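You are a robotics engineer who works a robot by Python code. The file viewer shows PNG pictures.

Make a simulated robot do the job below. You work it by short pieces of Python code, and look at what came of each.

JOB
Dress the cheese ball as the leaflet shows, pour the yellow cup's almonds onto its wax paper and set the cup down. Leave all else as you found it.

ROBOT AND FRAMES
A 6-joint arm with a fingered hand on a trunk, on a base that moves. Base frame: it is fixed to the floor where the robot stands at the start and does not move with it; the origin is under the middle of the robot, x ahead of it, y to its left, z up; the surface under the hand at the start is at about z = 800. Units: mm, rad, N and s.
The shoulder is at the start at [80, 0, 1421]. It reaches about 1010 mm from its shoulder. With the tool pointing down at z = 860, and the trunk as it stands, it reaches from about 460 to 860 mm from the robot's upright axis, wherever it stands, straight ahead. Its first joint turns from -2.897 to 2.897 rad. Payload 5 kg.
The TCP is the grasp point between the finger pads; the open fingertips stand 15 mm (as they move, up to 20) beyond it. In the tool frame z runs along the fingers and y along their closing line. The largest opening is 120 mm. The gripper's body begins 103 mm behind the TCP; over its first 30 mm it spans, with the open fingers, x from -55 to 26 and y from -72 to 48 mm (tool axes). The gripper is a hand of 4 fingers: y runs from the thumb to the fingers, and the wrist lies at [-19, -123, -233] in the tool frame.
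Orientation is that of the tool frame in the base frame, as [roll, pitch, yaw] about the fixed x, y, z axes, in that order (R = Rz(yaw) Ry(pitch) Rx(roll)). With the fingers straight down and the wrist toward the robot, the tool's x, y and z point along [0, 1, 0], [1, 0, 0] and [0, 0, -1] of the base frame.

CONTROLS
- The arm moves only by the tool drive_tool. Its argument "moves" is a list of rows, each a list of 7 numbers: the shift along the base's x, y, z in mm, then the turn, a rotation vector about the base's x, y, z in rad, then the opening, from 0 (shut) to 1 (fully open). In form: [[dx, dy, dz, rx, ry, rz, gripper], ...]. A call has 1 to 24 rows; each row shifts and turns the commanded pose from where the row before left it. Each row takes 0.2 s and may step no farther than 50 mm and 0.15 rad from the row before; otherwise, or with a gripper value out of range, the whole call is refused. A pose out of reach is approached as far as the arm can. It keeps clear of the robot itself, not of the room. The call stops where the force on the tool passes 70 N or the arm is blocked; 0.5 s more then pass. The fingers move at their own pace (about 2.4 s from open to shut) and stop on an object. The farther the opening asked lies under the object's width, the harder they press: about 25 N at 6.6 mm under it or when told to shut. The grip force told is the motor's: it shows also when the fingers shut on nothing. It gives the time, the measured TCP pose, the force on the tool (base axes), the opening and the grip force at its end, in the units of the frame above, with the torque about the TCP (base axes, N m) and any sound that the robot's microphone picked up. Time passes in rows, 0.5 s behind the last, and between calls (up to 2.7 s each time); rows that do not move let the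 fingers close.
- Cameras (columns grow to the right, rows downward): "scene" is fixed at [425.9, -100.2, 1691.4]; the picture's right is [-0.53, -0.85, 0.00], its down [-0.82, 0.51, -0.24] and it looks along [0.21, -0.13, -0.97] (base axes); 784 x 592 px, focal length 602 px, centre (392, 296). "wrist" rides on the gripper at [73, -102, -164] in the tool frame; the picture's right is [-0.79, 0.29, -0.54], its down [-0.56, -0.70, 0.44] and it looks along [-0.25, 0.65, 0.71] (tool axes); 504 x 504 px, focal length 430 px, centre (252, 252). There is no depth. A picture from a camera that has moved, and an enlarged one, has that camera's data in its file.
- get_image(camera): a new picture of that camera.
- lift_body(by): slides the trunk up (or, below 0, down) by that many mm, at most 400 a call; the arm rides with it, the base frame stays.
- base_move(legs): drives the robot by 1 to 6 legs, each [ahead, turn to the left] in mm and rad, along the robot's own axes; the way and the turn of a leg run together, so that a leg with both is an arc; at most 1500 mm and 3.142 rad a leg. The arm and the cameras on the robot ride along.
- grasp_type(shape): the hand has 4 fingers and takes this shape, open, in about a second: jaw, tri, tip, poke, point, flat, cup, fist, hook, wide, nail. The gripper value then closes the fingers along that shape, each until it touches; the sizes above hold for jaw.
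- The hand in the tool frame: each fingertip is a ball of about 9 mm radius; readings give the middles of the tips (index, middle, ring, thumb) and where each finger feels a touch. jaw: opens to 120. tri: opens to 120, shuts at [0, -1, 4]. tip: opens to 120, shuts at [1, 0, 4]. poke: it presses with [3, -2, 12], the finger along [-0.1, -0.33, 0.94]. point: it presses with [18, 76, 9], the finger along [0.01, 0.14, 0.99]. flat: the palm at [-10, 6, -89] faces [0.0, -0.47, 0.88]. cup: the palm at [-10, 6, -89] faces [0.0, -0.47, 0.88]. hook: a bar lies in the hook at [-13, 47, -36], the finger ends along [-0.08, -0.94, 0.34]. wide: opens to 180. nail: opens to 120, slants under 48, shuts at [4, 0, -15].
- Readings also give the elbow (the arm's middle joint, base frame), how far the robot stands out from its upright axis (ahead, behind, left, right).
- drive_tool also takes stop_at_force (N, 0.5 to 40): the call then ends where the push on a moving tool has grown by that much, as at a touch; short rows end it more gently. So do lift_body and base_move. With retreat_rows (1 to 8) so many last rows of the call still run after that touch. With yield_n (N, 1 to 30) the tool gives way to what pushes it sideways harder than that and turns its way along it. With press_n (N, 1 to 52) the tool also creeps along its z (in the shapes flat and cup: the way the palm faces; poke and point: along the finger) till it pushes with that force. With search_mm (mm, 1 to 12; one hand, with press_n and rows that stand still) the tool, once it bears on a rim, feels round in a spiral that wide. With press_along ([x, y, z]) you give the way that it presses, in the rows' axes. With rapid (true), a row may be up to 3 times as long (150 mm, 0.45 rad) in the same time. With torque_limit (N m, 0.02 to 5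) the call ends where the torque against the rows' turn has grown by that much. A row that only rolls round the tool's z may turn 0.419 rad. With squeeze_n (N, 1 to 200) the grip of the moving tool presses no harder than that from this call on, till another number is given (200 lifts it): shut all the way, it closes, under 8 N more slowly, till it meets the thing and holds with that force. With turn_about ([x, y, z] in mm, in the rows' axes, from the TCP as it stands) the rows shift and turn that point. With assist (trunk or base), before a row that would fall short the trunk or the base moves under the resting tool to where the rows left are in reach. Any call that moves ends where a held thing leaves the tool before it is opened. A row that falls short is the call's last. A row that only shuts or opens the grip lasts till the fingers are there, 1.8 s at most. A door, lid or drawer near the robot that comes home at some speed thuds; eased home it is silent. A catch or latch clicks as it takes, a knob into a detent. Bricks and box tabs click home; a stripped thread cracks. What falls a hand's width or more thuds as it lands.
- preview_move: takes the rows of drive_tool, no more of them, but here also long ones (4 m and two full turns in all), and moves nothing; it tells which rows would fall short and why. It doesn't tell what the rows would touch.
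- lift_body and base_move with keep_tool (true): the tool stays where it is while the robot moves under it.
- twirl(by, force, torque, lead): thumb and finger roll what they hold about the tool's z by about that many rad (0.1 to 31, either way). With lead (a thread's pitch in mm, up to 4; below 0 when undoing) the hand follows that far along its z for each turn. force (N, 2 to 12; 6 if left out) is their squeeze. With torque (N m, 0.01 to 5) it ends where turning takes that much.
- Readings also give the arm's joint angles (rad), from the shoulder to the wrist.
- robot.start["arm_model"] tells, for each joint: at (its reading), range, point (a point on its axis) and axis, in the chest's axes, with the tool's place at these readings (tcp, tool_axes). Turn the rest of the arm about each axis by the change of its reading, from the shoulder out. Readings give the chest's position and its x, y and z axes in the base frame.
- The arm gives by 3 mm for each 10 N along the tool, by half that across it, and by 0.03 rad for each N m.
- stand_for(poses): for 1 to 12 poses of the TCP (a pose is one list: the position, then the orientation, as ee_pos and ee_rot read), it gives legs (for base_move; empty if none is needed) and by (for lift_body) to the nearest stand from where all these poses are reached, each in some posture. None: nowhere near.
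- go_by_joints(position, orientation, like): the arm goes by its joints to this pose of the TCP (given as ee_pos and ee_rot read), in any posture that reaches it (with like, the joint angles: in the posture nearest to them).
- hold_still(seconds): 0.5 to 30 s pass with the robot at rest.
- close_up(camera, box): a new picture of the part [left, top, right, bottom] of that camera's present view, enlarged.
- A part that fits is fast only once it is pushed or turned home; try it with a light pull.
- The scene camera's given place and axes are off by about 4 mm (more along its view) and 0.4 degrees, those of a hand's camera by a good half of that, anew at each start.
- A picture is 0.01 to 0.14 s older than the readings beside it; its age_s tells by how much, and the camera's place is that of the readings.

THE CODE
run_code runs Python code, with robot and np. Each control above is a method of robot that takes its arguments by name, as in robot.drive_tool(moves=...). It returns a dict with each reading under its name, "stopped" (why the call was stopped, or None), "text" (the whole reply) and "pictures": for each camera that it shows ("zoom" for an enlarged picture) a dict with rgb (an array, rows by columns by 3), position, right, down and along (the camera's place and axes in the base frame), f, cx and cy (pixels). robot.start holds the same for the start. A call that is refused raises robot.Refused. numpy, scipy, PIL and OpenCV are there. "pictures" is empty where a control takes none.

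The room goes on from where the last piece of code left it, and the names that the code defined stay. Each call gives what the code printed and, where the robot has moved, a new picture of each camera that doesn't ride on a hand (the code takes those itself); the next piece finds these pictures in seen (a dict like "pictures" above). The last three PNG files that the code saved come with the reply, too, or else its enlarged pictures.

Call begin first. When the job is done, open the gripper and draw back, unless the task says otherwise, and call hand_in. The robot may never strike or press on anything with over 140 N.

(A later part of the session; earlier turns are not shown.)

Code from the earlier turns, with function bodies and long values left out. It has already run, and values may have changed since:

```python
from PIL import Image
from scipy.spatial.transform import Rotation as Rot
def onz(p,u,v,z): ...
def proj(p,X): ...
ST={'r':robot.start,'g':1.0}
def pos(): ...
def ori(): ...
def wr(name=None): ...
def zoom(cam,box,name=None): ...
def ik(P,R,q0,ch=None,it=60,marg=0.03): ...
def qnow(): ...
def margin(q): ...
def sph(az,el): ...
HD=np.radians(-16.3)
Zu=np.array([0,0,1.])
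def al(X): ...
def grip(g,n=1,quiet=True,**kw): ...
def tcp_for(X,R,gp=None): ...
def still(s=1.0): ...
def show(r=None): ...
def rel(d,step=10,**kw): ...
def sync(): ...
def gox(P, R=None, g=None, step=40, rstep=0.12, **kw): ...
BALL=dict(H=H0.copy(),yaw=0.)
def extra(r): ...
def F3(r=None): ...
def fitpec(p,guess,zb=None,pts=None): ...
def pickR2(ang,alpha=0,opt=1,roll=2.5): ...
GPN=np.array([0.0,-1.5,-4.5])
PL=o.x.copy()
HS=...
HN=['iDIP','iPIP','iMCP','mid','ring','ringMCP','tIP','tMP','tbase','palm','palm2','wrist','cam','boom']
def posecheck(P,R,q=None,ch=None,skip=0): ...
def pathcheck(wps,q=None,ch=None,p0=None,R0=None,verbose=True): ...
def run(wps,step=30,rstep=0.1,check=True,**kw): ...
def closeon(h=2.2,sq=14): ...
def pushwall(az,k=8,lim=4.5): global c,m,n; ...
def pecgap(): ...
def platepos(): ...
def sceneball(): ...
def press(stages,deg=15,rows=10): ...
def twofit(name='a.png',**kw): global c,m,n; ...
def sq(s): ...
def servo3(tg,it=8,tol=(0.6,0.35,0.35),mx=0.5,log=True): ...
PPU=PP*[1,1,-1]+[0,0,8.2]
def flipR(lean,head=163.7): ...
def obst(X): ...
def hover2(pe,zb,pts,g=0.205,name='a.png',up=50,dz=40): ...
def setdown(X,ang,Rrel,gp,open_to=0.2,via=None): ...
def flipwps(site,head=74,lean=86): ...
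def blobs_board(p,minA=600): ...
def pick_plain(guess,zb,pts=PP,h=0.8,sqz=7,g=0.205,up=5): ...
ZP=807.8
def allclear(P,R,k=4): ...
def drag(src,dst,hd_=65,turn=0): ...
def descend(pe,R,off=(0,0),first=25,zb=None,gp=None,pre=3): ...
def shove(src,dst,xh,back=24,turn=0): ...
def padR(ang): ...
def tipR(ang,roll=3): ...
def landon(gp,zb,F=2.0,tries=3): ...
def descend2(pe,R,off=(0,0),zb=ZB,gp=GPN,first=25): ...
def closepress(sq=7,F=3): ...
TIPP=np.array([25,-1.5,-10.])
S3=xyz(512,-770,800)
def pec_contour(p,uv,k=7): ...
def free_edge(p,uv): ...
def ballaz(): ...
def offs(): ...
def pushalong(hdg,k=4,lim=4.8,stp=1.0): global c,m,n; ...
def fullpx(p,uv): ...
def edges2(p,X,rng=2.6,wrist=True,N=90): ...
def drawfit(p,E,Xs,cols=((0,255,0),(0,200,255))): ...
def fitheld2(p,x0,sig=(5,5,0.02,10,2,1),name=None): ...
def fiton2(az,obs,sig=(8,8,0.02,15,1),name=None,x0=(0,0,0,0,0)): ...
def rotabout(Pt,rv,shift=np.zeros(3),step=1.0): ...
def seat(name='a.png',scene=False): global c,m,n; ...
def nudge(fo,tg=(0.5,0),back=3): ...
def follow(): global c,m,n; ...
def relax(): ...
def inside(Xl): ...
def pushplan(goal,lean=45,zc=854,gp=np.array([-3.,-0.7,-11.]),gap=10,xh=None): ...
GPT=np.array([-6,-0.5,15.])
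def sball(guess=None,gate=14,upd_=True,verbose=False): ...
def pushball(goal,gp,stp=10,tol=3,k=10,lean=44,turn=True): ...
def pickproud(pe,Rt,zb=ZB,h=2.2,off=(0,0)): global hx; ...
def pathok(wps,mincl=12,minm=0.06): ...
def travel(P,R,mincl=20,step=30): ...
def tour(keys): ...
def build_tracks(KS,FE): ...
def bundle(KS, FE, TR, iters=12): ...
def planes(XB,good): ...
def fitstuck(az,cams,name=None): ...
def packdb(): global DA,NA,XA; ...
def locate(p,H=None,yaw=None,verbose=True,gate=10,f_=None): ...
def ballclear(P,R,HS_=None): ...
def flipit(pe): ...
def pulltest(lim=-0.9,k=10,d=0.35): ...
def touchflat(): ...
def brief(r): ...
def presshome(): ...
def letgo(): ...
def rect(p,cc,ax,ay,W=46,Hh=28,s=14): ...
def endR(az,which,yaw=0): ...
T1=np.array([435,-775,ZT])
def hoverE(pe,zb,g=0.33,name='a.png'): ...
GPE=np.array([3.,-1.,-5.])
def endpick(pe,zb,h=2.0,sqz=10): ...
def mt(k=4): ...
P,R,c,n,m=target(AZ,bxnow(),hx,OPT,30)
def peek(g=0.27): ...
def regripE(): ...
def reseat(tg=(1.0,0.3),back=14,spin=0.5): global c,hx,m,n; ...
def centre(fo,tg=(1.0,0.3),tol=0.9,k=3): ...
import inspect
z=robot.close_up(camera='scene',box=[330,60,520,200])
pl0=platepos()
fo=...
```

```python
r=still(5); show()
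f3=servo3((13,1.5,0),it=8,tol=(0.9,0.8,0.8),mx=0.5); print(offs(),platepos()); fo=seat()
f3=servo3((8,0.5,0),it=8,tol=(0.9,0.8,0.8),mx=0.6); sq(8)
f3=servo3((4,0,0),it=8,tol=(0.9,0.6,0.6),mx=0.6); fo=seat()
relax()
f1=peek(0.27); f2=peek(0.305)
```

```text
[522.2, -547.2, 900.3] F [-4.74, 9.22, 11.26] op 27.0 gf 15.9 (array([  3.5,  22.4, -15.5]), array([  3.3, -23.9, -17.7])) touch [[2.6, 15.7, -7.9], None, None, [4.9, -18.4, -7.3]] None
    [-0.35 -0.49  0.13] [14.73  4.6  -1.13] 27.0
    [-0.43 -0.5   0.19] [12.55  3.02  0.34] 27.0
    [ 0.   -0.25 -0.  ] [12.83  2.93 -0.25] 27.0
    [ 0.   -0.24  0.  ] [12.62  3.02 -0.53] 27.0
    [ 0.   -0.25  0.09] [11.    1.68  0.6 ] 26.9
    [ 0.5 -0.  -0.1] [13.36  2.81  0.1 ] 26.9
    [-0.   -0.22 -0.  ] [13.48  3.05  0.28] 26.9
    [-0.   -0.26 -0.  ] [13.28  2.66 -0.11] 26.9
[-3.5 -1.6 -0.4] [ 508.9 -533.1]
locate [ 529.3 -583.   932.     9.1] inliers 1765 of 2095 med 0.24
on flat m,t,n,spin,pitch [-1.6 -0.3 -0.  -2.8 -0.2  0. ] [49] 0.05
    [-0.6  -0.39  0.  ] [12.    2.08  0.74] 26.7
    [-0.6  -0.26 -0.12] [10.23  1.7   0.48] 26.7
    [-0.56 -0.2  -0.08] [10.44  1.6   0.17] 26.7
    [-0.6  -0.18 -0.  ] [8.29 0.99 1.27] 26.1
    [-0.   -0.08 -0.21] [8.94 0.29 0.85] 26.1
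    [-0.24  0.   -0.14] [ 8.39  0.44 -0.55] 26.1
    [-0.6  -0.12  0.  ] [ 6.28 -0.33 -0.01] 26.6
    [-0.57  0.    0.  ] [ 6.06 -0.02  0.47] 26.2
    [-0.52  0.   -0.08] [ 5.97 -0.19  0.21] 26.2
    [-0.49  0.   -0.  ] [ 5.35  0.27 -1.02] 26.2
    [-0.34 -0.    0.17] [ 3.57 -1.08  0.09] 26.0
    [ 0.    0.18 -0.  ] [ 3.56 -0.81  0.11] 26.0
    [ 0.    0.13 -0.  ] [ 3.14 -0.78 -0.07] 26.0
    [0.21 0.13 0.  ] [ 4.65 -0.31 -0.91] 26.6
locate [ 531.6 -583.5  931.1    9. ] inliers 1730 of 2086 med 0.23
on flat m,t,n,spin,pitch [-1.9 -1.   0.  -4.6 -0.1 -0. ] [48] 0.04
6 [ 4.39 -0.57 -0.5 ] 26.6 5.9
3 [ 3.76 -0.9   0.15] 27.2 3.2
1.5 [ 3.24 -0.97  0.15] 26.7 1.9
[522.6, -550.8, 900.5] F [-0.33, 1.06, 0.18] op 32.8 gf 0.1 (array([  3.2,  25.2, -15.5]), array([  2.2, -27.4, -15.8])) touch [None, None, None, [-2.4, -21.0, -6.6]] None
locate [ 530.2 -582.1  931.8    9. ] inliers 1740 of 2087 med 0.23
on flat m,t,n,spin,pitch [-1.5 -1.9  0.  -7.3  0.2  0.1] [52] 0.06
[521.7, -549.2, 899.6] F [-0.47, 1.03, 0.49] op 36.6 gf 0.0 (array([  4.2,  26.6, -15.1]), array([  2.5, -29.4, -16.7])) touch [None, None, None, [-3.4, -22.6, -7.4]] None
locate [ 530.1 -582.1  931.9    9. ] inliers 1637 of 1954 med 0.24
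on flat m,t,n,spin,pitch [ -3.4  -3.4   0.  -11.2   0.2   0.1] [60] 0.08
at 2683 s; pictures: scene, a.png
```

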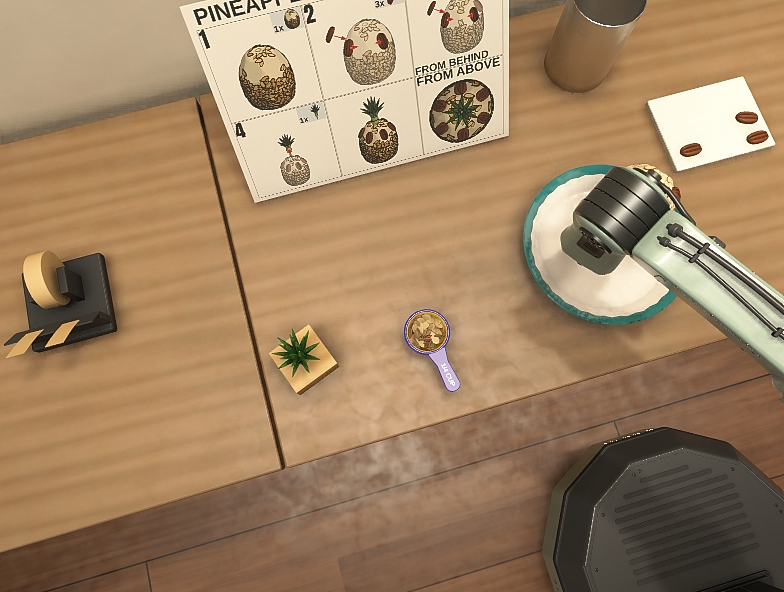

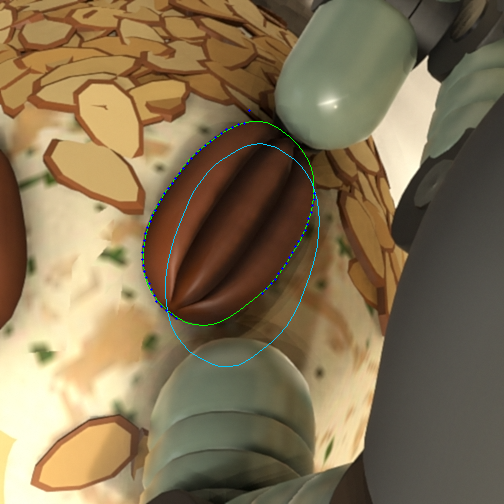

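```python
t=np.cross(n,m)
ft=np.array(ST['r']['fingertips']); 
def fl(X): d=np.array(X)-c; return np.array([d@m,d@t,d@n]).round(1)
ix=pos()+ori().apply(ft[0]); th=pos()+ori().apply(ft[3]); print('index',fl(ix),'thumb',fl(th))
a=Rot.from_rotvec(n*np.radians(f2[3])).apply(m); pc=c+f2[0]*m+f2[1]*t
print('ends',fl(pc-14.5*a),fl(pc+14.5*a))
print('hand axis spin',np.degrees(np.arctan2((th-ix)@t,(th-ix)@m)))
```

```text
index [-26.8   1.2   8.8] thumb [29.2  3.3  8.5]
ends [-17.6  -0.6  -0. ] [10.8 -6.3  0. ]
hand axis spin 2.205746860187774
at 2683 s; pictures: none, as the robot has not moved
```

```python
Pt=pc-14.5*a+n*2.5
r=rotabout(Pt,-t*np.radians(1.5)-n*np.radians(9)); r=still(0.8); show(); fo=seat()
ft=np.array(ST['r']['fingertips']); ix=pos()+ori().apply(ft[0]); th=pos()+ori().apply(ft[3]); print('index',fl(ix),'thumb',fl(th))
```

```text
[520.8, -552.1, 901.3] F [-0.04, 0.02, 0.02] op 36.7 gf 0.0 (array([  2.9,  27.8, -14.8]), array([  2.3, -27.6, -16.4])) touch None None
locate [ 530.4 -583.9  932.5    9.1] inliers 1738 of 2139 med 0.22
on flat m,t,n,spin,pitch [-1.1  1.1  0.  -0.6  0.   0.1] [1] 0.02
index [-27.2   5.4   7.8] thumb [27.7 -2.2  9. ]
at 2686 s; pictures: scene, a.png
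```

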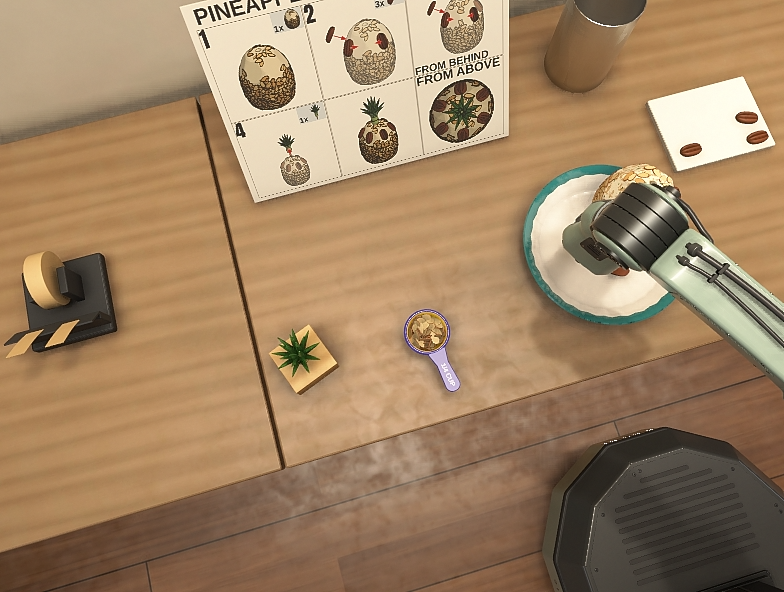

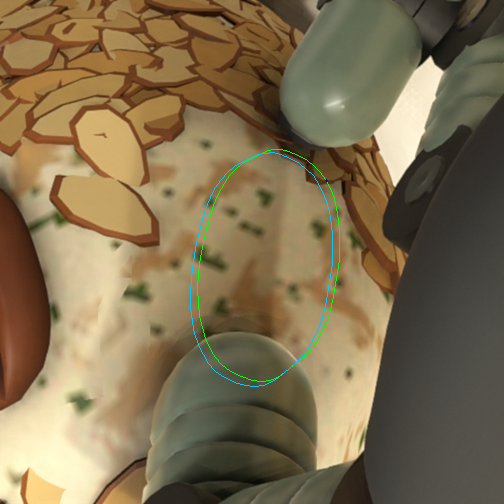

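```python
print(extra(ST['r']))
r=rel(n*25,step=5); r=rel(n*25+Zu*25,step=10); r=still(0.5); show()
p=wr(); Image.fromarray(p['rgb']).resize((1008,1008)).save('a.png')
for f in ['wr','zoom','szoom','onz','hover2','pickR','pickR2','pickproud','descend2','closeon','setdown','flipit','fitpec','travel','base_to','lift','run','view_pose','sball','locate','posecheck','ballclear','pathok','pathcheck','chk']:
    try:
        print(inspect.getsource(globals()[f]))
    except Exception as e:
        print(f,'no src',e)
```

```text
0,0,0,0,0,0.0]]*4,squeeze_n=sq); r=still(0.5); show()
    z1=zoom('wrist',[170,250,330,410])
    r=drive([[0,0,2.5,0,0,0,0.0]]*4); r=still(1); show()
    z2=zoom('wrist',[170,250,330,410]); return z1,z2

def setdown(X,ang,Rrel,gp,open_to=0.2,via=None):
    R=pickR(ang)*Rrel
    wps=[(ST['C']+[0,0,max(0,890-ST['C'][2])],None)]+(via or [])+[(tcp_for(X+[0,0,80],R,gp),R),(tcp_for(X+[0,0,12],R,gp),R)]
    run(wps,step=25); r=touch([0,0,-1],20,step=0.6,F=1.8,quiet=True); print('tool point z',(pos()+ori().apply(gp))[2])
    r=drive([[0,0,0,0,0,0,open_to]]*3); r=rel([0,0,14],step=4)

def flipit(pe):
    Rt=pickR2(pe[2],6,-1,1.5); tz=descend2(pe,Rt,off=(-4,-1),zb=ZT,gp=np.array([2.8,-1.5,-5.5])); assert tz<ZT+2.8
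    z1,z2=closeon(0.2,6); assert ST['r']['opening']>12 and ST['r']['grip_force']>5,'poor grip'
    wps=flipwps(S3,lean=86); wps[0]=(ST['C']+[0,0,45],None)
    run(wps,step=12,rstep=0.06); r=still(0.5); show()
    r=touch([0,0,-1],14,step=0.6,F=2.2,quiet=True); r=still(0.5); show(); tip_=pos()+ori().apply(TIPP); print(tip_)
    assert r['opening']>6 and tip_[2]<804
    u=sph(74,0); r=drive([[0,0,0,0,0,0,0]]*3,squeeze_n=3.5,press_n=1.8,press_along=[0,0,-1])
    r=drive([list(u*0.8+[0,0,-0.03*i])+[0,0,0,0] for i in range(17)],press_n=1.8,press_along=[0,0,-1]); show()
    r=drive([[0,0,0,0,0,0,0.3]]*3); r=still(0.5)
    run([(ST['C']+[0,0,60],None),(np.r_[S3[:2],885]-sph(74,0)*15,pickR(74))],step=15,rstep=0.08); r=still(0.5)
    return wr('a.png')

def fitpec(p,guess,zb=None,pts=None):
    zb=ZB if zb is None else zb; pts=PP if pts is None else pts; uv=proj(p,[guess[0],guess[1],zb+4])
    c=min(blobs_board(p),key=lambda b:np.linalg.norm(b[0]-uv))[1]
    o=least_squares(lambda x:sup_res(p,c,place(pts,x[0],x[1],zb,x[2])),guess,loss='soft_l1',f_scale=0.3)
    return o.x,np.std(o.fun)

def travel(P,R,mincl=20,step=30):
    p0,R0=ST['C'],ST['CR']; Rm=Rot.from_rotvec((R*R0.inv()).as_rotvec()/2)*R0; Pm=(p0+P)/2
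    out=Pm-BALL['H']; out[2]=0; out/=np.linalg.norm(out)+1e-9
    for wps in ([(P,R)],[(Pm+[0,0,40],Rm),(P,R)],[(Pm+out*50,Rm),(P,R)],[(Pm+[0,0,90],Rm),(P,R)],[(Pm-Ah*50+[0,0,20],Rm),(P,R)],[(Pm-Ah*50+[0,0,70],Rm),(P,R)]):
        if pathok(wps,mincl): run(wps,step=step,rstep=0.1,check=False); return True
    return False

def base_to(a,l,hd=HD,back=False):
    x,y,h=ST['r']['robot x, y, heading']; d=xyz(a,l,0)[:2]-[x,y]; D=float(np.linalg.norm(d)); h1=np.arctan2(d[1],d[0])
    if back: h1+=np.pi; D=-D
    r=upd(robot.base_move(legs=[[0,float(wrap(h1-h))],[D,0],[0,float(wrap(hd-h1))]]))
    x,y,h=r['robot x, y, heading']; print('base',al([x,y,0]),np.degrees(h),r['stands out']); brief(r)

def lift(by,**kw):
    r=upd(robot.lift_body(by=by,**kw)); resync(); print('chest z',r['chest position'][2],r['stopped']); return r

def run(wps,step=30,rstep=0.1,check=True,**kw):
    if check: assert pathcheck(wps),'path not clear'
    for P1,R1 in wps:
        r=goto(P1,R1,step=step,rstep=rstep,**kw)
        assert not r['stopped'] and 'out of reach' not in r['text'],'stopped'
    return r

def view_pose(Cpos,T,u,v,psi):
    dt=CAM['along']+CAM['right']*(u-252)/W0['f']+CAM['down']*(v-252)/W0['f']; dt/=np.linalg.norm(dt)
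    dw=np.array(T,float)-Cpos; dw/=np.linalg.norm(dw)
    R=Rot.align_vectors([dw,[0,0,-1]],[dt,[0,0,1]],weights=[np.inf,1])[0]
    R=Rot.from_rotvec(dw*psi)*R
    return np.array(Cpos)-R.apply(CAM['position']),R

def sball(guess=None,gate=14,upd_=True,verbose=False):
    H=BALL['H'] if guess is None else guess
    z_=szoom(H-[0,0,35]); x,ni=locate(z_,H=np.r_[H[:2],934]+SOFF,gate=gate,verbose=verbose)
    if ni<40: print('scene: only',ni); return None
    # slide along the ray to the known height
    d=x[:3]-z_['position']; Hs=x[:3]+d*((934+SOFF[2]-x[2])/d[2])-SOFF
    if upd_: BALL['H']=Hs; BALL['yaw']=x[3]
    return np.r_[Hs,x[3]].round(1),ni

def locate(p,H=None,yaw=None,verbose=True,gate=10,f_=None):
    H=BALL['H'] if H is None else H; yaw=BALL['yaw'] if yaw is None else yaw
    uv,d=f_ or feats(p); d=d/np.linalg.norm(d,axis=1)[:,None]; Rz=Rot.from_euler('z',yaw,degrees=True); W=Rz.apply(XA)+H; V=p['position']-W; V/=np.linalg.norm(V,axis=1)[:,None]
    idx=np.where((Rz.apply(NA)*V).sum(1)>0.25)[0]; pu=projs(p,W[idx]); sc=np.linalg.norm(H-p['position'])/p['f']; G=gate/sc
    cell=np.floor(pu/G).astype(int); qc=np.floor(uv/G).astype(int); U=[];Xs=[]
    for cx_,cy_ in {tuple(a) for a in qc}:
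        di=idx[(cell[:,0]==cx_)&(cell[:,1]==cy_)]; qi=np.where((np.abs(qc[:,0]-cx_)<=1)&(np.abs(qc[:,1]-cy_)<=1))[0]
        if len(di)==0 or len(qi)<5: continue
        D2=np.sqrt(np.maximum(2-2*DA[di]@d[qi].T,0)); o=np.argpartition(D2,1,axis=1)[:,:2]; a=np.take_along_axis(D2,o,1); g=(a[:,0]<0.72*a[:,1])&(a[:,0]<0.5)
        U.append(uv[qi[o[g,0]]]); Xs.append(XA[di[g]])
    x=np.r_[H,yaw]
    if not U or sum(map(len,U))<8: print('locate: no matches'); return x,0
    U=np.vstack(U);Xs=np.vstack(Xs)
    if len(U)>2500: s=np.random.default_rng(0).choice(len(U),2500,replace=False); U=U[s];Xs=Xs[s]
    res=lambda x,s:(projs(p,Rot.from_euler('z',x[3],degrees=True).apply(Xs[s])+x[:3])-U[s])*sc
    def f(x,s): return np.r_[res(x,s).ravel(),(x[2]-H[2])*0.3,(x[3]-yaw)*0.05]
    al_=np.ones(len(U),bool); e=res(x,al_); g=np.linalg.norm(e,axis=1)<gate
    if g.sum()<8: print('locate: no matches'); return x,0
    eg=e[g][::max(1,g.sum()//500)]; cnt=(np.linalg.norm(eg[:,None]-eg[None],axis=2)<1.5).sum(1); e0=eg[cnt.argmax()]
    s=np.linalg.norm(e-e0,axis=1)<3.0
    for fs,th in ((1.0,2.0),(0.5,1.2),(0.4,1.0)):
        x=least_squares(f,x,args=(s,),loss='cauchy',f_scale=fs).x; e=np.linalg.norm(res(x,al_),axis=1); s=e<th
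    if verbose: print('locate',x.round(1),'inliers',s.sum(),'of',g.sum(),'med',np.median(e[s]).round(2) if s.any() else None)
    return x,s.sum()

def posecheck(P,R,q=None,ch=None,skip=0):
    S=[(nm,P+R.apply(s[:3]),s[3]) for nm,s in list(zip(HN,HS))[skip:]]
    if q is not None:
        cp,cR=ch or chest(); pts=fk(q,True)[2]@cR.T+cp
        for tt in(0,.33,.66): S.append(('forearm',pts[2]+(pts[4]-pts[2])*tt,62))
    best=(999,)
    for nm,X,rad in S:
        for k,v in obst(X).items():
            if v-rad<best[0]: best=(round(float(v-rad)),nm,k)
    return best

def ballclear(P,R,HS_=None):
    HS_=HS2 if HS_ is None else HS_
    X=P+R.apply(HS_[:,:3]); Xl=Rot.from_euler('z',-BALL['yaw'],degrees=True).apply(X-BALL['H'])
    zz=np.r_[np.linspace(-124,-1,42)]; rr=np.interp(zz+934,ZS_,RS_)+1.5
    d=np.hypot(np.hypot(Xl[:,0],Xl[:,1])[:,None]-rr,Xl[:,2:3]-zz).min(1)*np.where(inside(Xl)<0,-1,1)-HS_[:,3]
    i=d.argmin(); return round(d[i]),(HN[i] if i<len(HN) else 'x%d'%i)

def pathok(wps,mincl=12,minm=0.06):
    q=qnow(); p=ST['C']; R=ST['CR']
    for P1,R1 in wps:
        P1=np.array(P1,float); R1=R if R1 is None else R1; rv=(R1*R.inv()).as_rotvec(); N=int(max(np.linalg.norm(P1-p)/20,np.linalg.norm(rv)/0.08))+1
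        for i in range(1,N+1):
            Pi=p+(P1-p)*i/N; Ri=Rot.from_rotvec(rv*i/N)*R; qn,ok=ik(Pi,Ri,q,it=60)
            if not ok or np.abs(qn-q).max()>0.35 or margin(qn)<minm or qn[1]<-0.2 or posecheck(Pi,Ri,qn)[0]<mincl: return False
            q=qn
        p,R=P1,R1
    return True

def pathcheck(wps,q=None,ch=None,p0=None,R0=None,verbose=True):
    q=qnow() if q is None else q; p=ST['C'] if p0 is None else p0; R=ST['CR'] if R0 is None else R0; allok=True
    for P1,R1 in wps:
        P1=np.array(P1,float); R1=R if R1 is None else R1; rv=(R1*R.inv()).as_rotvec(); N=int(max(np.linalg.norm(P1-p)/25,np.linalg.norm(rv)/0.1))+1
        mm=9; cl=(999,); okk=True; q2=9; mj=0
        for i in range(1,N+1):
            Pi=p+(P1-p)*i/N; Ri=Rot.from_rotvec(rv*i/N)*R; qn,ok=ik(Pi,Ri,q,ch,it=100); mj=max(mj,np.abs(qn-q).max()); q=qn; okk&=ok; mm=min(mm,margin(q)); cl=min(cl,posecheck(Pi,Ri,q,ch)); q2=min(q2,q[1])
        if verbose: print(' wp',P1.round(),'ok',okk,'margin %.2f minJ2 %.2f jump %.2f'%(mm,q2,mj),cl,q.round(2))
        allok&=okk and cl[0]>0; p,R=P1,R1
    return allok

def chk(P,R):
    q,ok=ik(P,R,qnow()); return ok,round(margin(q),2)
at 2689 s; pictures: scene, a.png
```

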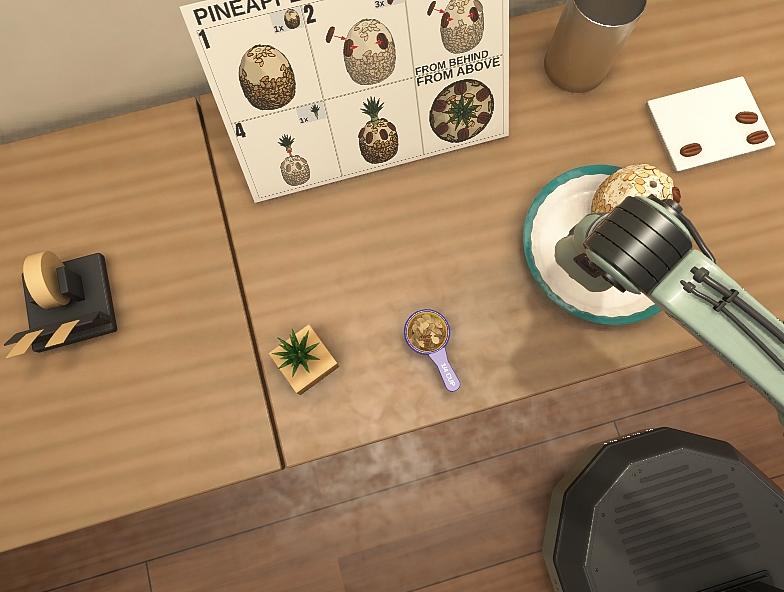

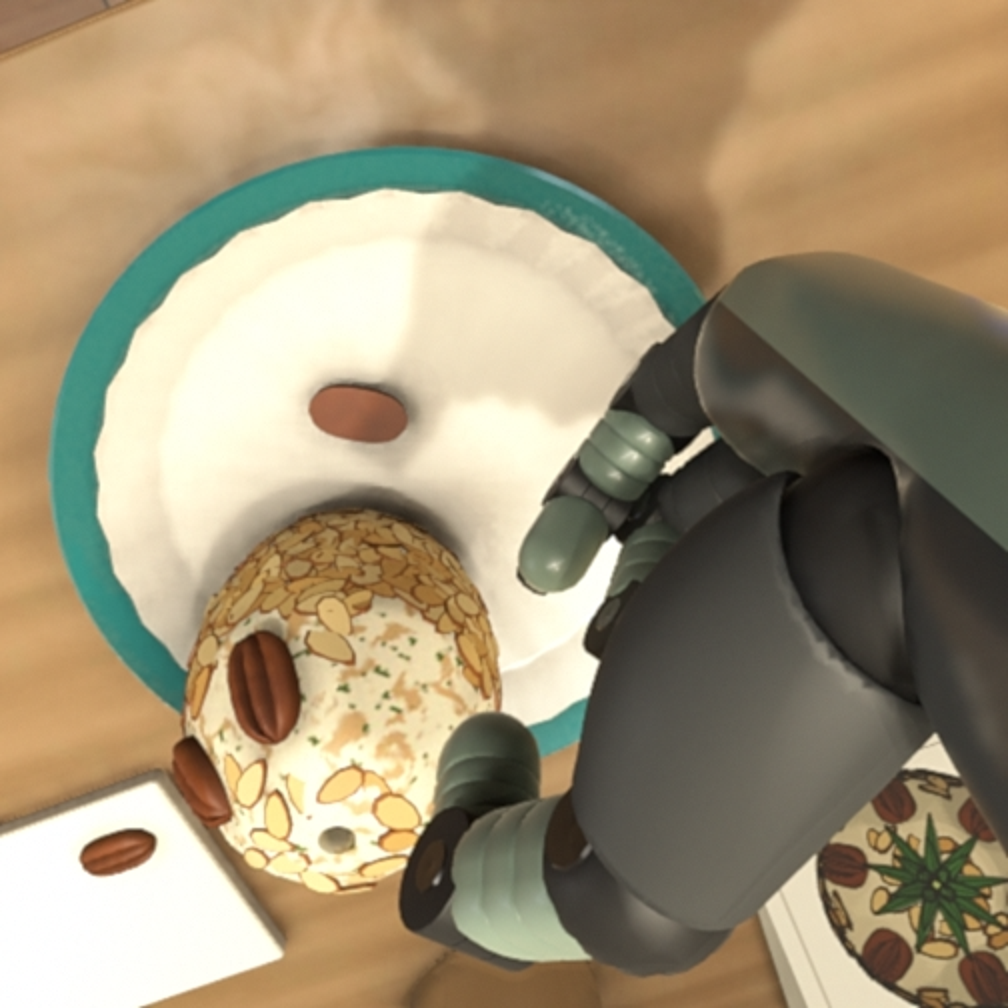

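```python
z1=zoom('wrist',[145,172,215,242]); z2=zoom('wrist',[97,308,167,378]); z3=zoom('wrist',[25,392,95,462])
Image.fromarray(np.hstack([z1['rgb'],z2['rgb'],z3['rgb']])).save('a.png')
print(onz(p,179,206,ZP+6),al(onz(p,179,206,ZP+6)),S3,al(S3),T1,al(T1),PL,HD)
```

```text
[ 466.982 -528.739  813.8  ] [ 596.612 -376.42   813.8  ] [ 275.307 -882.751  800.   ] [ 512. -770.  800.] [ 435.  -775.   798.5] [ 635.032 -621.759  798.5  ] [ 507.9   -529.5    835.362  126.176] -0.2844886680750757
at 2689 s; pictures: a.png
```

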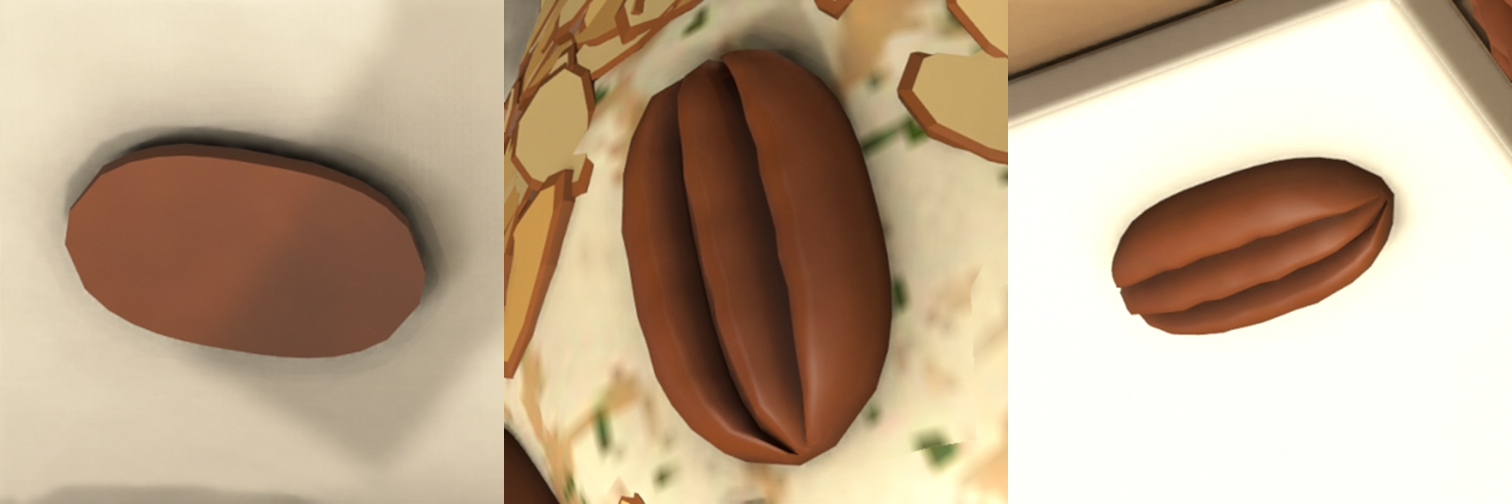

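```python
z=zoom('wrist',[110,137,250,277]); 
best=None
for a0 in range(0,180,30):
    try:
        pe,e=fitpec(z,[467,-529,a0],ZP,PPU)
        if best is None or e<best[1]: best=(pe,e)
    except Exception as ex: print(ex); break
print(best); pe=best[0]
for ang in (pe[2],pe[2]+180,pe[2]+90,pe[2]-90):
  for alpha,opt in ((6,-1),(15,-1),(25,-1),(6,1),(15,1)):
    R=pickR2(ang,alpha,opt,1.5); P=tcp_for([pe[0],pe[1],ZP],R,GPN)
    q,ok=ik(P,R,qnow()); print(round(ang%360),alpha,opt,ballclear(P,R),ok,round(margin(q),2),posecheck(P,R,q))
```

```text
(array([ 467.604, -528.957,  221.936]), np.float64(0.1132590353516229))
222 6 -1 (-40, 'tbase') False 0.12 (-48, 'tbase', 'ball')
222 15 -1 (-39, 'tMP') False 0.03 (-45, 'tbase', 'ball')
222 25 -1 (-37, 'tMP') False 0.03 (-40, 'tMP', 'ball')
222 6 1 (-37, 'tbase') False 0.37 (-45, 'tbase', 'ball')
222 15 1 (-32, 'tMP') False 0.11 (-38, 'tbase', 'ball')
42 6 -1 (-39, 'iPIP') True 0.9 (-41, 'iPIP', 'ball')
42 15 -1 (-35, 'iPIP') True 1.05 (-38, 'iPIP', 'ball')
42 25 -1 (-30, 'iPIP') True 1.15 (-32, 'iPIP', 'ball')
42 6 1 (-41, 'iPIP') True 0.74 (-43, 'iPIP', 'ball')
42 15 1 (-40, 'iPIP') True 0.65 (-42, 'iPIP', 'ball')
312 6 -1 (24, 'tIP') False 0.03 (7, 'tIP', 'plate')
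312 15 -1 (27, 'tIP') False 0.03 (7, 'tIP', 'plate')
312 25 -1 (30, 'tIP') False 0.03 (0, 'ring', 'plate')
312 6 1 (5, 'palm') False 0.03 (-3, 'palm', 'ball')
312 15 1 (-13, 'palm') False 0.03 (-20, 'palm', 'ball')
132 6 -1 (-26, 'ringMCP') True 0.88 (-30, 'ringMCP', 'ball')
132 15 -1 (-37, 'ringMCP') True 0.81 (-42, 'palm', 'ball')
132 25 -1 (-53, 'palm') True 0.66 (-59, 'palm', 'ball')
132 6 1 (-12, 'ring') True 1.02 (-16, 'ring', 'ball')
132 15 1 (-7, 'ring') True 1.14 (-10, 'ring', 'ball')
at 2689 s; pictures: 2839_zoom.png
```

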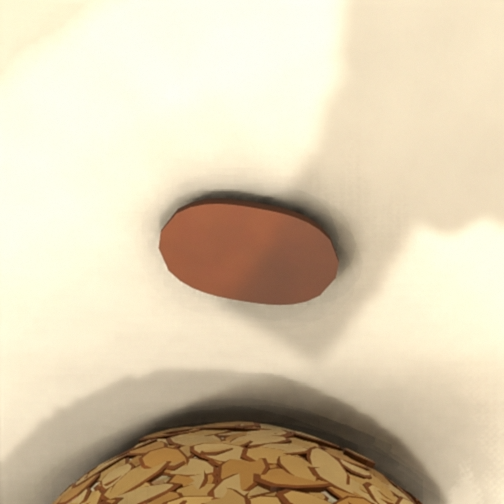

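```python
for ang in (110,120,132,145,160):
  for alpha in (20,28,35,42):
    R=pickR2(ang,alpha,1,1.5); P=tcp_for([pe[0],pe[1],ZP],R,GPN)
    q,ok=ik(P,R,qnow()); print(round(ang%360),alpha,ballclear(P,R),ok,round(margin(q),2),posecheck(P,R,q))
print(list(zip(HN,HS.tolist()))); print(GPN,GPE,GPT,TIPP)
```

```text
110 20 (-16, 'x16') True 1.15 (-17, 'ring', 'ball')
110 28 (-10, 'x16') True 1.17 (-10, 'ring', 'ball')
110 35 (-5, 'x16') True 1.2 (-3, 'ring', 'ball')
110 42 (1, 'x16') True 1.21 (-1, 'tIP', 'plate')
120 20 (-9, 'ring') True 1.14 (-12, 'ring', 'ball')
120 28 (-2, 'x16') True 1.14 (-5, 'ring', 'ball')
120 35 (3, 'x16') True 1.16 (2, 'tIP', 'plate')
120 42 (9, 'x16') True 1.16 (0, 'tIP', 'plate')
132 20 (-3, 'ring') True 1.16 (-5, 'ring', 'ball')
132 28 (4, 'ring') True 1.14 (2, 'ring', 'ball')
132 35 (10, 'ring') True 1.14 (2, 'tIP', 'plate')
132 42 (17, 'ring') True 1.12 (0, 'tIP', 'plate')
145 20 (5, 'ring') True 1.1 (2, 'ring', 'ball')
145 28 (11, 'ring') True 1.16 (4, 'tIP', 'plate')
145 35 (17, 'ring') True 1.15 (2, 'tIP', 'plate')
145 42 (23, 'ring') True 1.12 (0, 'tIP', 'plate')
160 20 (14, 'ring') True 0.93 (5, 'tIP', 'plate')
160 28 (19, 'ring') True 1.05 (4, 'tIP', 'plate')
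160 35 (24, 'ring') True 1.09 (2, 'tIP', 'plate')
160 42 (28, 'tIP') True 0.94 (0, 'tIP', 'plate')
[('iDIP', [3.0, 45.0, -25.0, 12.0]), ('iPIP', [5.0, 55.0, -55.0, 14.0]), ('iMCP', [0.0, 35.0, -95.0, 22.0]), ('mid', [-14.0, 25.0, -42.0, 14.0]), ('ring', [-37.0, 28.0, -44.0, 13.0]), ('ringMCP', [-35.0, 35.0, -85.0, 20.0]), ('tIP', [2.0, -48.0, -27.0, 13.0]), ('tMP', [0.0, -50.0, -60.0, 18.0]), ('tbase', [-5.0, -50.0, -100.0, 28.0]), ('palm', [-15.0, -10.0, -130.0, 45.0]), ('palm2', [-17.0, -60.0, -170.0, 45.0]), ('wrist', [-19.0, -123.0, -233.0, 62.0]), ('cam', [73.0, -102.0, -164.0, 28.0]), ('boom', [35.0, -105.0, -190.0, 15.0])]
[ 0.  -1.5 -4.5] [ 3. -1. -5.] [-6.  -0.5 15. ] [ 25.   -1.5 -10. ]
at 2689 s; pictures: none, as the robot has not moved
```

```python
ANG=136; Rt=pickR2(ANG,30,1,2.0); gpl=np.array([3.,-1,-15.5])+Rt.inv().apply([0,0,-11.5]); print(gpl)
X=np.array([pe[0],pe[1],ZP]); up=-Rt.apply([0,0,1])
P1=tcp_for(X+up*45,Rt,gpl); P0=tcp_for(X+up*45+[0,0,60]+sph(136,0)*20,Rt,gpl)
grip(0.33)
wps=[(ST['C']+sph(130,0)*30+[0,0,10],None),(P0,Rt),(P1,Rt)]
print(pathcheck(wps),ballclear(P0,Rt),ballclear(P1,Rt))
run(wps,step=15,rstep=0.08); r=still(0.5); show()
z=zoom('wrist',[130,200,370,440]); pe,e=fitpec(z,pe,ZP,PPU); sync(); print(pe,e); p=wr('a.png')
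```

```text
[ 8.75  -1.348 -5.547]
 wp [ 484. -489.  961.] ok True margin 0.29 minJ2 0.44 jump 0.03 (75, 'iDIP', 'ball') [-0.66  0.44  0.    1.36 -0.4  -1.72 -1.53]
 wp [ 444. -507.  906.] ok True margin 0.32 minJ2 -0.07 jump 0.09 (66, 'ring', 'ball') [-0.36 -0.07  0.    1.82  0.15 -0.93 -0.95]
 wp [ 459. -521.  846.] ok True margin 0.82 minJ2 -0.06 jump 0.07 (21, 'ring', 'ball') [-0.32 -0.03  0.    1.6   0.22 -0.76 -1.05]
True (70, 'x16') (27, 'x16')
 wp [ 484. -489.  961.] ok True margin 0.29 minJ2 0.44 jump 0.03 (75, 'iDIP', 'ball') [-0.66  0.44  0.    1.36 -0.4  -1.72 -1.53]
 wp [ 444. -507.  906.] ok True margin 0.32 minJ2 -0.07 jump 0.09 (66, 'ring', 'ball') [-0.36 -0.07  0.    1.82  0.15 -0.93 -0.95]
 wp [ 459. -521.  846.] ok True margin 0.82 minJ2 -0.06 jump 0.07 (21, 'ring', 'ball') [-0.32 -0.03  0.    1.6   0.22 -0.76 -1.05]
[457.6, -520.2, 846.3] F [-0.06, 0.16, 0.11] op 39.6 gf 0.1 (array([  3. ,  29. , -14.9]), array([  2.8, -29.2, -15.3])) touch None None
[ 470.586 -526.937  222.442] 0.29605619446148157
at 2696 s; pictures: scene, a.png
```

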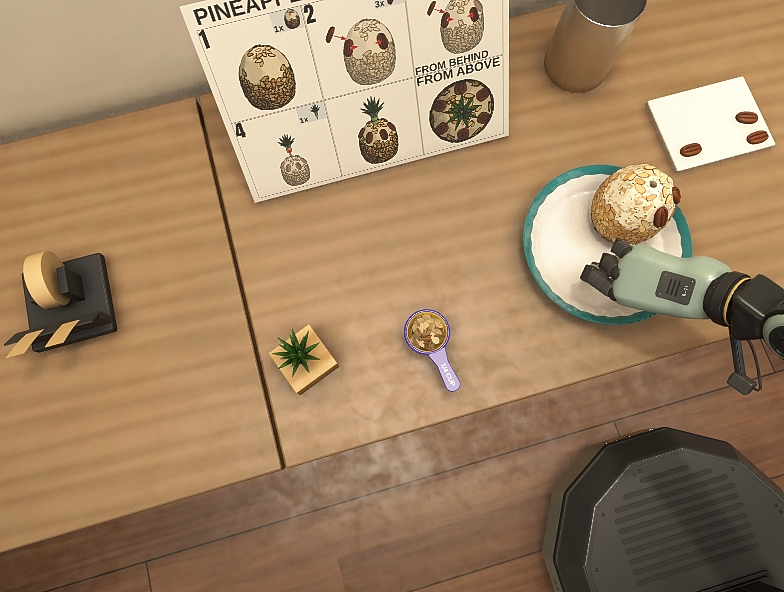

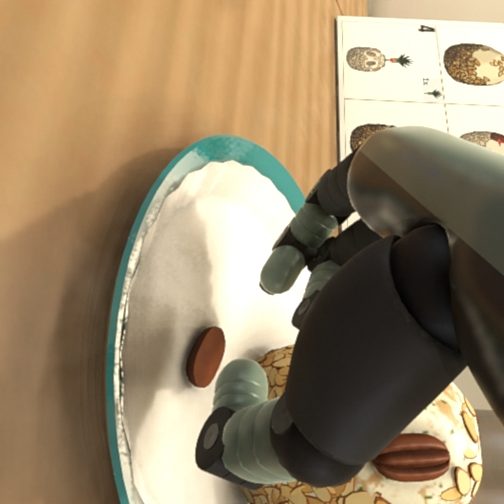

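```python
pe=np.array([468,-528.7,222.]); X=np.array([pe[0],pe[1],ZP])
r=gox(tcp_for(X+up*14+[0,0,4],Rt,gpl),Rt,step=5,stop_at_force=4); r=still(0.5); show()
r=gox(tcp_for(X+[0,0,5],Rt,gpl),Rt,step=1.5,stop_at_force=4); r=still(0.5); show()
tz=landon(gpl,ZP-1.5); print(ballclear(pos(),ori()))
zoom('wrist',[150,230,350,430],'a.png');
```

```text
[472.2, -529.9, 823.0] F [0.14, 0.15, -0.29] op 39.6 gf 0.0 (array([  3. ,  29. , -14.9]), array([  2.8, -29.2, -15.3])) touch None None
[477.7, -535.0, 811.8] F [-0.26, 0.07, -0.19] op 39.6 gf 0.0 (array([  3. ,  29. , -14.9]), array([  2.8, -29.2, -15.3])) touch None None
[476.6, -534.8, 807.5] F [-0.11, 0.08, 0.33] op 39.7 gf 0.0 (array([  3. ,  29. , -14.9]), array([  2.7, -30.4, -17.4])) touch None None
[476.6, -534.7, 807.4] F [-0.22, 0.41, 1.35] op 39.8 gf 0.0 (array([  3. ,  29. , -14.9]), array([  2. , -30.4, -16.1])) touch [None, None, None, [9.7, -22.8, -6.9]] None
tool point z 807.7529377680846
(1, 'ring')
at 2707 s; pictures: scene, a.png
```

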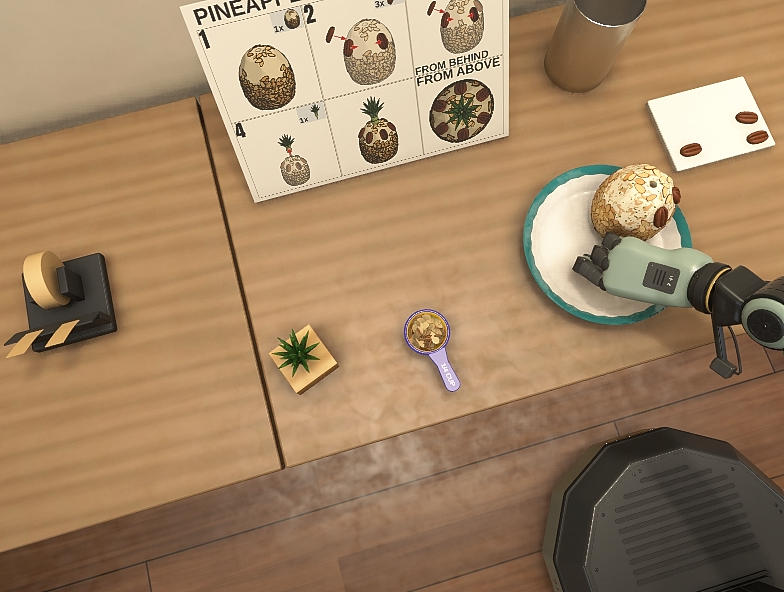

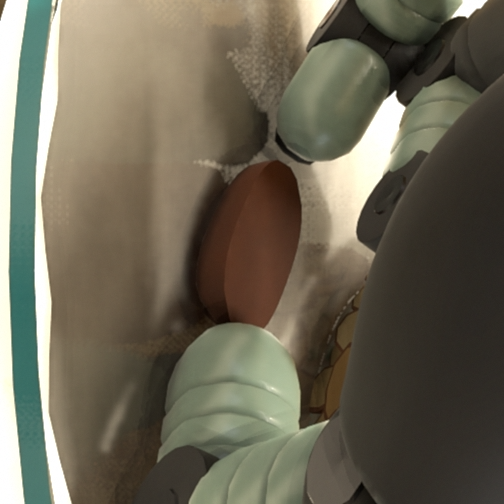

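```python
z1,z2=closeon(0.3,6); Image.fromarray(np.hstack([z1['rgb'],z2['rgb']])).save('a.png')
```

```text
[478.4, -534.5, 808.3] F [0.12, -0.03, 2.63] op 27.0 gf 6.6 (array([  3.7,  22.4, -15.6]), array([  2.4, -23.5, -17.1])) touch [[6.0, 17.4, -12.9], None, None, [6.9, -18.4, -15.5]] None
[478.3, -534.4, 808.6] F [0.49, -0.13, 2.74] op 26.5 gf 5.4 (array([  3.7,  22.4, -15.6]), array([  2.5, -23.8, -16. ])) touch [[6.5, 15.5, -13.4], None, None, [8.7, -17.5, -13.9]] None
clock:2713.0 | ee_pos:[477.2, -533.8, 811.7] | ee_rot:[3.108, 0.528, 2.378] | ft_force:[0.4, -0.8, -0.4] | moment:[0.01, 0.0, -0.01] | opening:16.7 | grip_force:0.1 | joint angles:[-0.283, 0.028, 0.0, 1.44, 0.297, -0.67, -1.152] | elbow:[-18.5, -561.0, 1095.2] | STOP: stopped in row 4: the held thing left the tool; the commanded pose is now the measured one
    joints allow a turn about the tool's z of: [0.349, -2.967] / stopped in row 4: the held thing left the tool; the commanded pose is now the measured one
[477.3, -533.9, 811.7] F [0.19, 0.14, 0.13] op 0.1 gf 5.4 (array([  5.2,   7.4, -14.1]), array([  2.5,  -9.5, -16.5])) touch None None
at 2714 s; pictures: scene, a.png
```

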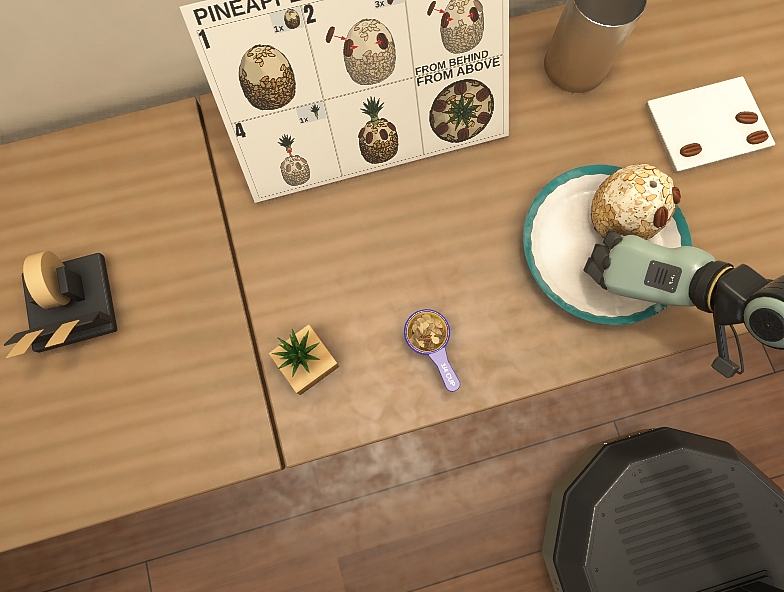

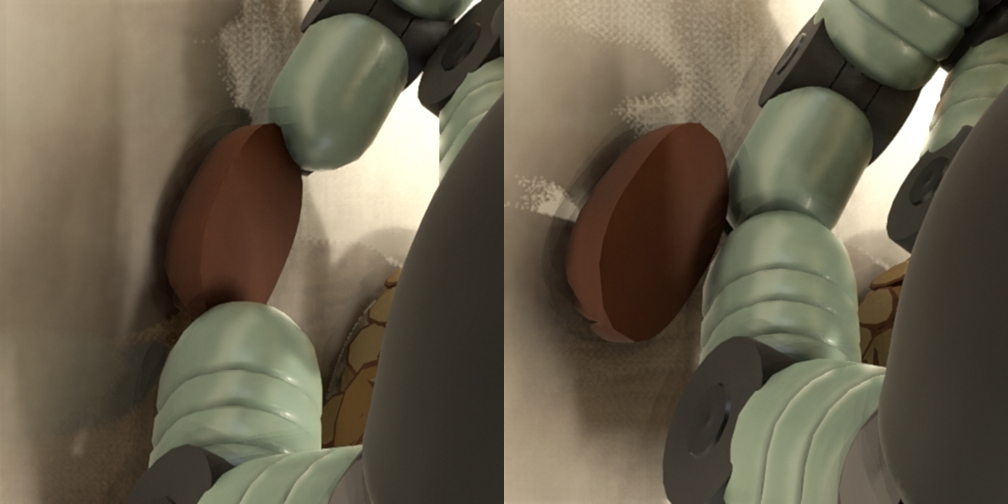

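```python
r=rel([0,0,14],step=3); r=rel(up*35,step=8); grip(0.33)
Rv=pickR2(136,8,1,2); Pv=tcp_for([455,-515,ZP+75],Rv,GPN); print(ballclear(Pv,Rv))
Pv=tcp_for([440,-500,ZP+70],Rv,GPN); print(ballclear(Pv,Rv))
run([(Pv,Rv)],step=10,rstep=0.06); r=still(0.5); p=wr('a.png')
uv=proj(p,[459,-520,ZP+5]); z=zoom('wrist',[uv[0]-70,min(uv[1]-70,364),uv[0]+70,min(uv[1]-70,364)+140]); pe,e=fitpec(z,[459,-520,215],ZP,PPU); sync(); print(pe,e)
for ang in (pe[2]-90,pe[2]-75,pe[2]-60):
  for alpha in (0,8,15,22):
    R=pickR2(ang,alpha,1,1.5); P=tcp_for([pe[0],pe[1],ZP],R,GPN)
    q,ok=ik(P,R,qnow()); print(round(ang%360),alpha,ballclear(P,R),ok,round(margin(q),2),posecheck(P,R,q))
```

```text
(26, 'ring')
(41, 'ring')
 wp [ 442. -499.  873.] ok True margin 0.84 minJ2 -0.00 jump 0.11 (24, 'ring', 'ball') [-0.23  0.07  0.    1.63  0.46 -1.17 -0.97]
[ 449.773 -523.767  214.184] 1.2307745486924515
124 0 (-11, 'ringMCP') True 1.0 (-17, 'ringMCP', 'ball')
124 8 (-3, 'ring') True 1.1 (-6, 'ring', 'ball')
124 15 (2, 'ring') True 1.11 (-4, 'tIP', 'plate')
124 22 (8, 'x16') True 1.09 (-5, 'tIP', 'plate')
139 0 (-1, 'ringMCP') True 0.86 (-6, 'ringMCP', 'ball')
139 8 (5, 'ring') True 0.97 (0, 'tIP', 'plate')
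139 15 (10, 'ring') True 1.07 (-1, 'tIP', 'plate')
139 22 (16, 'ring') True 1.12 (-3, 'tIP', 'plate')
154 0 (4, 'palm') True 0.73 (-4, 'palm', 'ball')
154 8 (15, 'ring') True 0.82 (4, 'tIP', 'plate')
154 15 (20, 'ring') True 0.91 (3, 'tIP', 'plate')
154 22 (25, 'ring') True 1.02 (1, 'tIP', 'plate')
at 2720 s; pictures: scene, a.png
```

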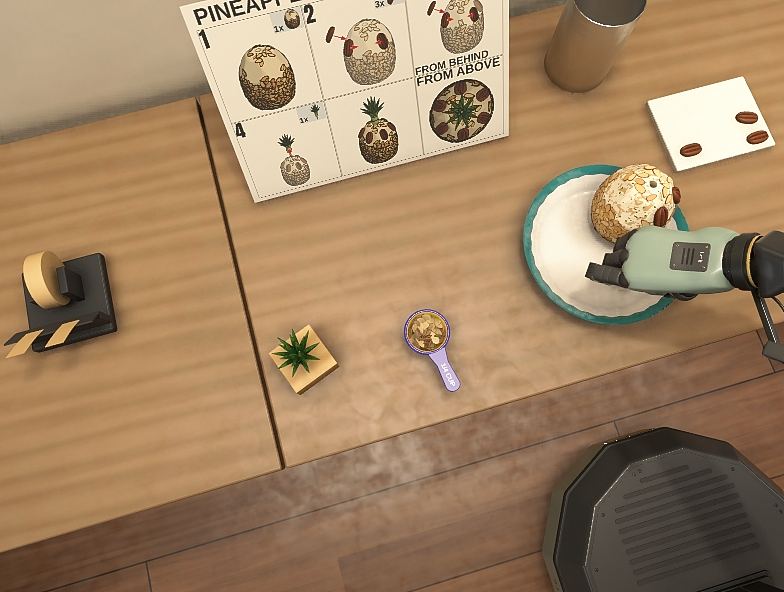

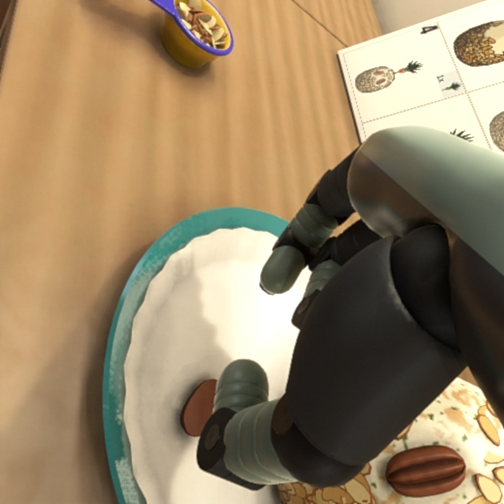

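```python
Pv2=Pv+Rv.apply([-14,-22,0]); print(ballclear(Pv2,Rv)); run([(Pv2,Rv)],step=10); r=still(0.5); p=wr('a.png')
uv=proj(p,[452,-522,ZP+5]); z=zoom('wrist',[uv[0]-70,min(uv[1]-70,364),uv[0]+70,min(uv[1]-70,364)+140],'b.png'); pe,e=fitpec(z,[452,-522,215],ZP,PPU); sync(); print(pe,e)
for ang in (pe[2]-90,pe[2]-80,pe[2]-70):
  for alpha in (0,8,15,22):
    R=pickR2(ang,alpha,1,1.5); P=tcp_for([pe[0],pe[1],ZP],R,GPN)
    q,ok=ik(P,R,qnow()); print(round(ang%360),alpha,ballclear(P,R),ok,round(margin(q),2),posecheck(P,R,q))
```

```text
(25, 'x16')
 wp [ 436. -525.  875.] ok True margin 0.80 minJ2 0.07 jump 0.03 (19, 'ring', 'ball') [-0.16  0.07  0.    1.64  0.49 -1.2  -1.03]
[ 452.326 -523.361  212.959] 0.16005140321586508
123 0 (-13, 'ringMCP') True 1.02 (-18, 'ringMCP', 'ball')
123 8 (-5, 'ring') True 1.11 (-8, 'ring', 'ball')
123 15 (1, 'ring') True 1.11 (-2, 'tIP', 'plate')
123 22 (6, 'x16') True 1.1 (-4, 'tIP', 'plate')
133 0 (-7, 'ringMCP') True 0.93 (-11, 'ringMCP', 'ball')
133 8 (0, 'ring') True 1.03 (-2, 'ring', 'ball')
133 15 (6, 'ring') True 1.13 (-1, 'tIP', 'plate')
133 22 (12, 'ring') True 1.11 (-2, 'tIP', 'plate')
143 0 (1, 'ringMCP') True 0.83 (-4, 'ringMCP', 'ball')
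143 8 (7, 'ring') True 0.93 (3, 'tIP', 'plate')
143 15 (12, 'ring') True 1.03 (1, 'tIP', 'plate')
143 22 (17, 'ring') True 1.14 (0, 'tIP', 'plate')
at 2722 s; pictures: scene, a.png, b.png
```

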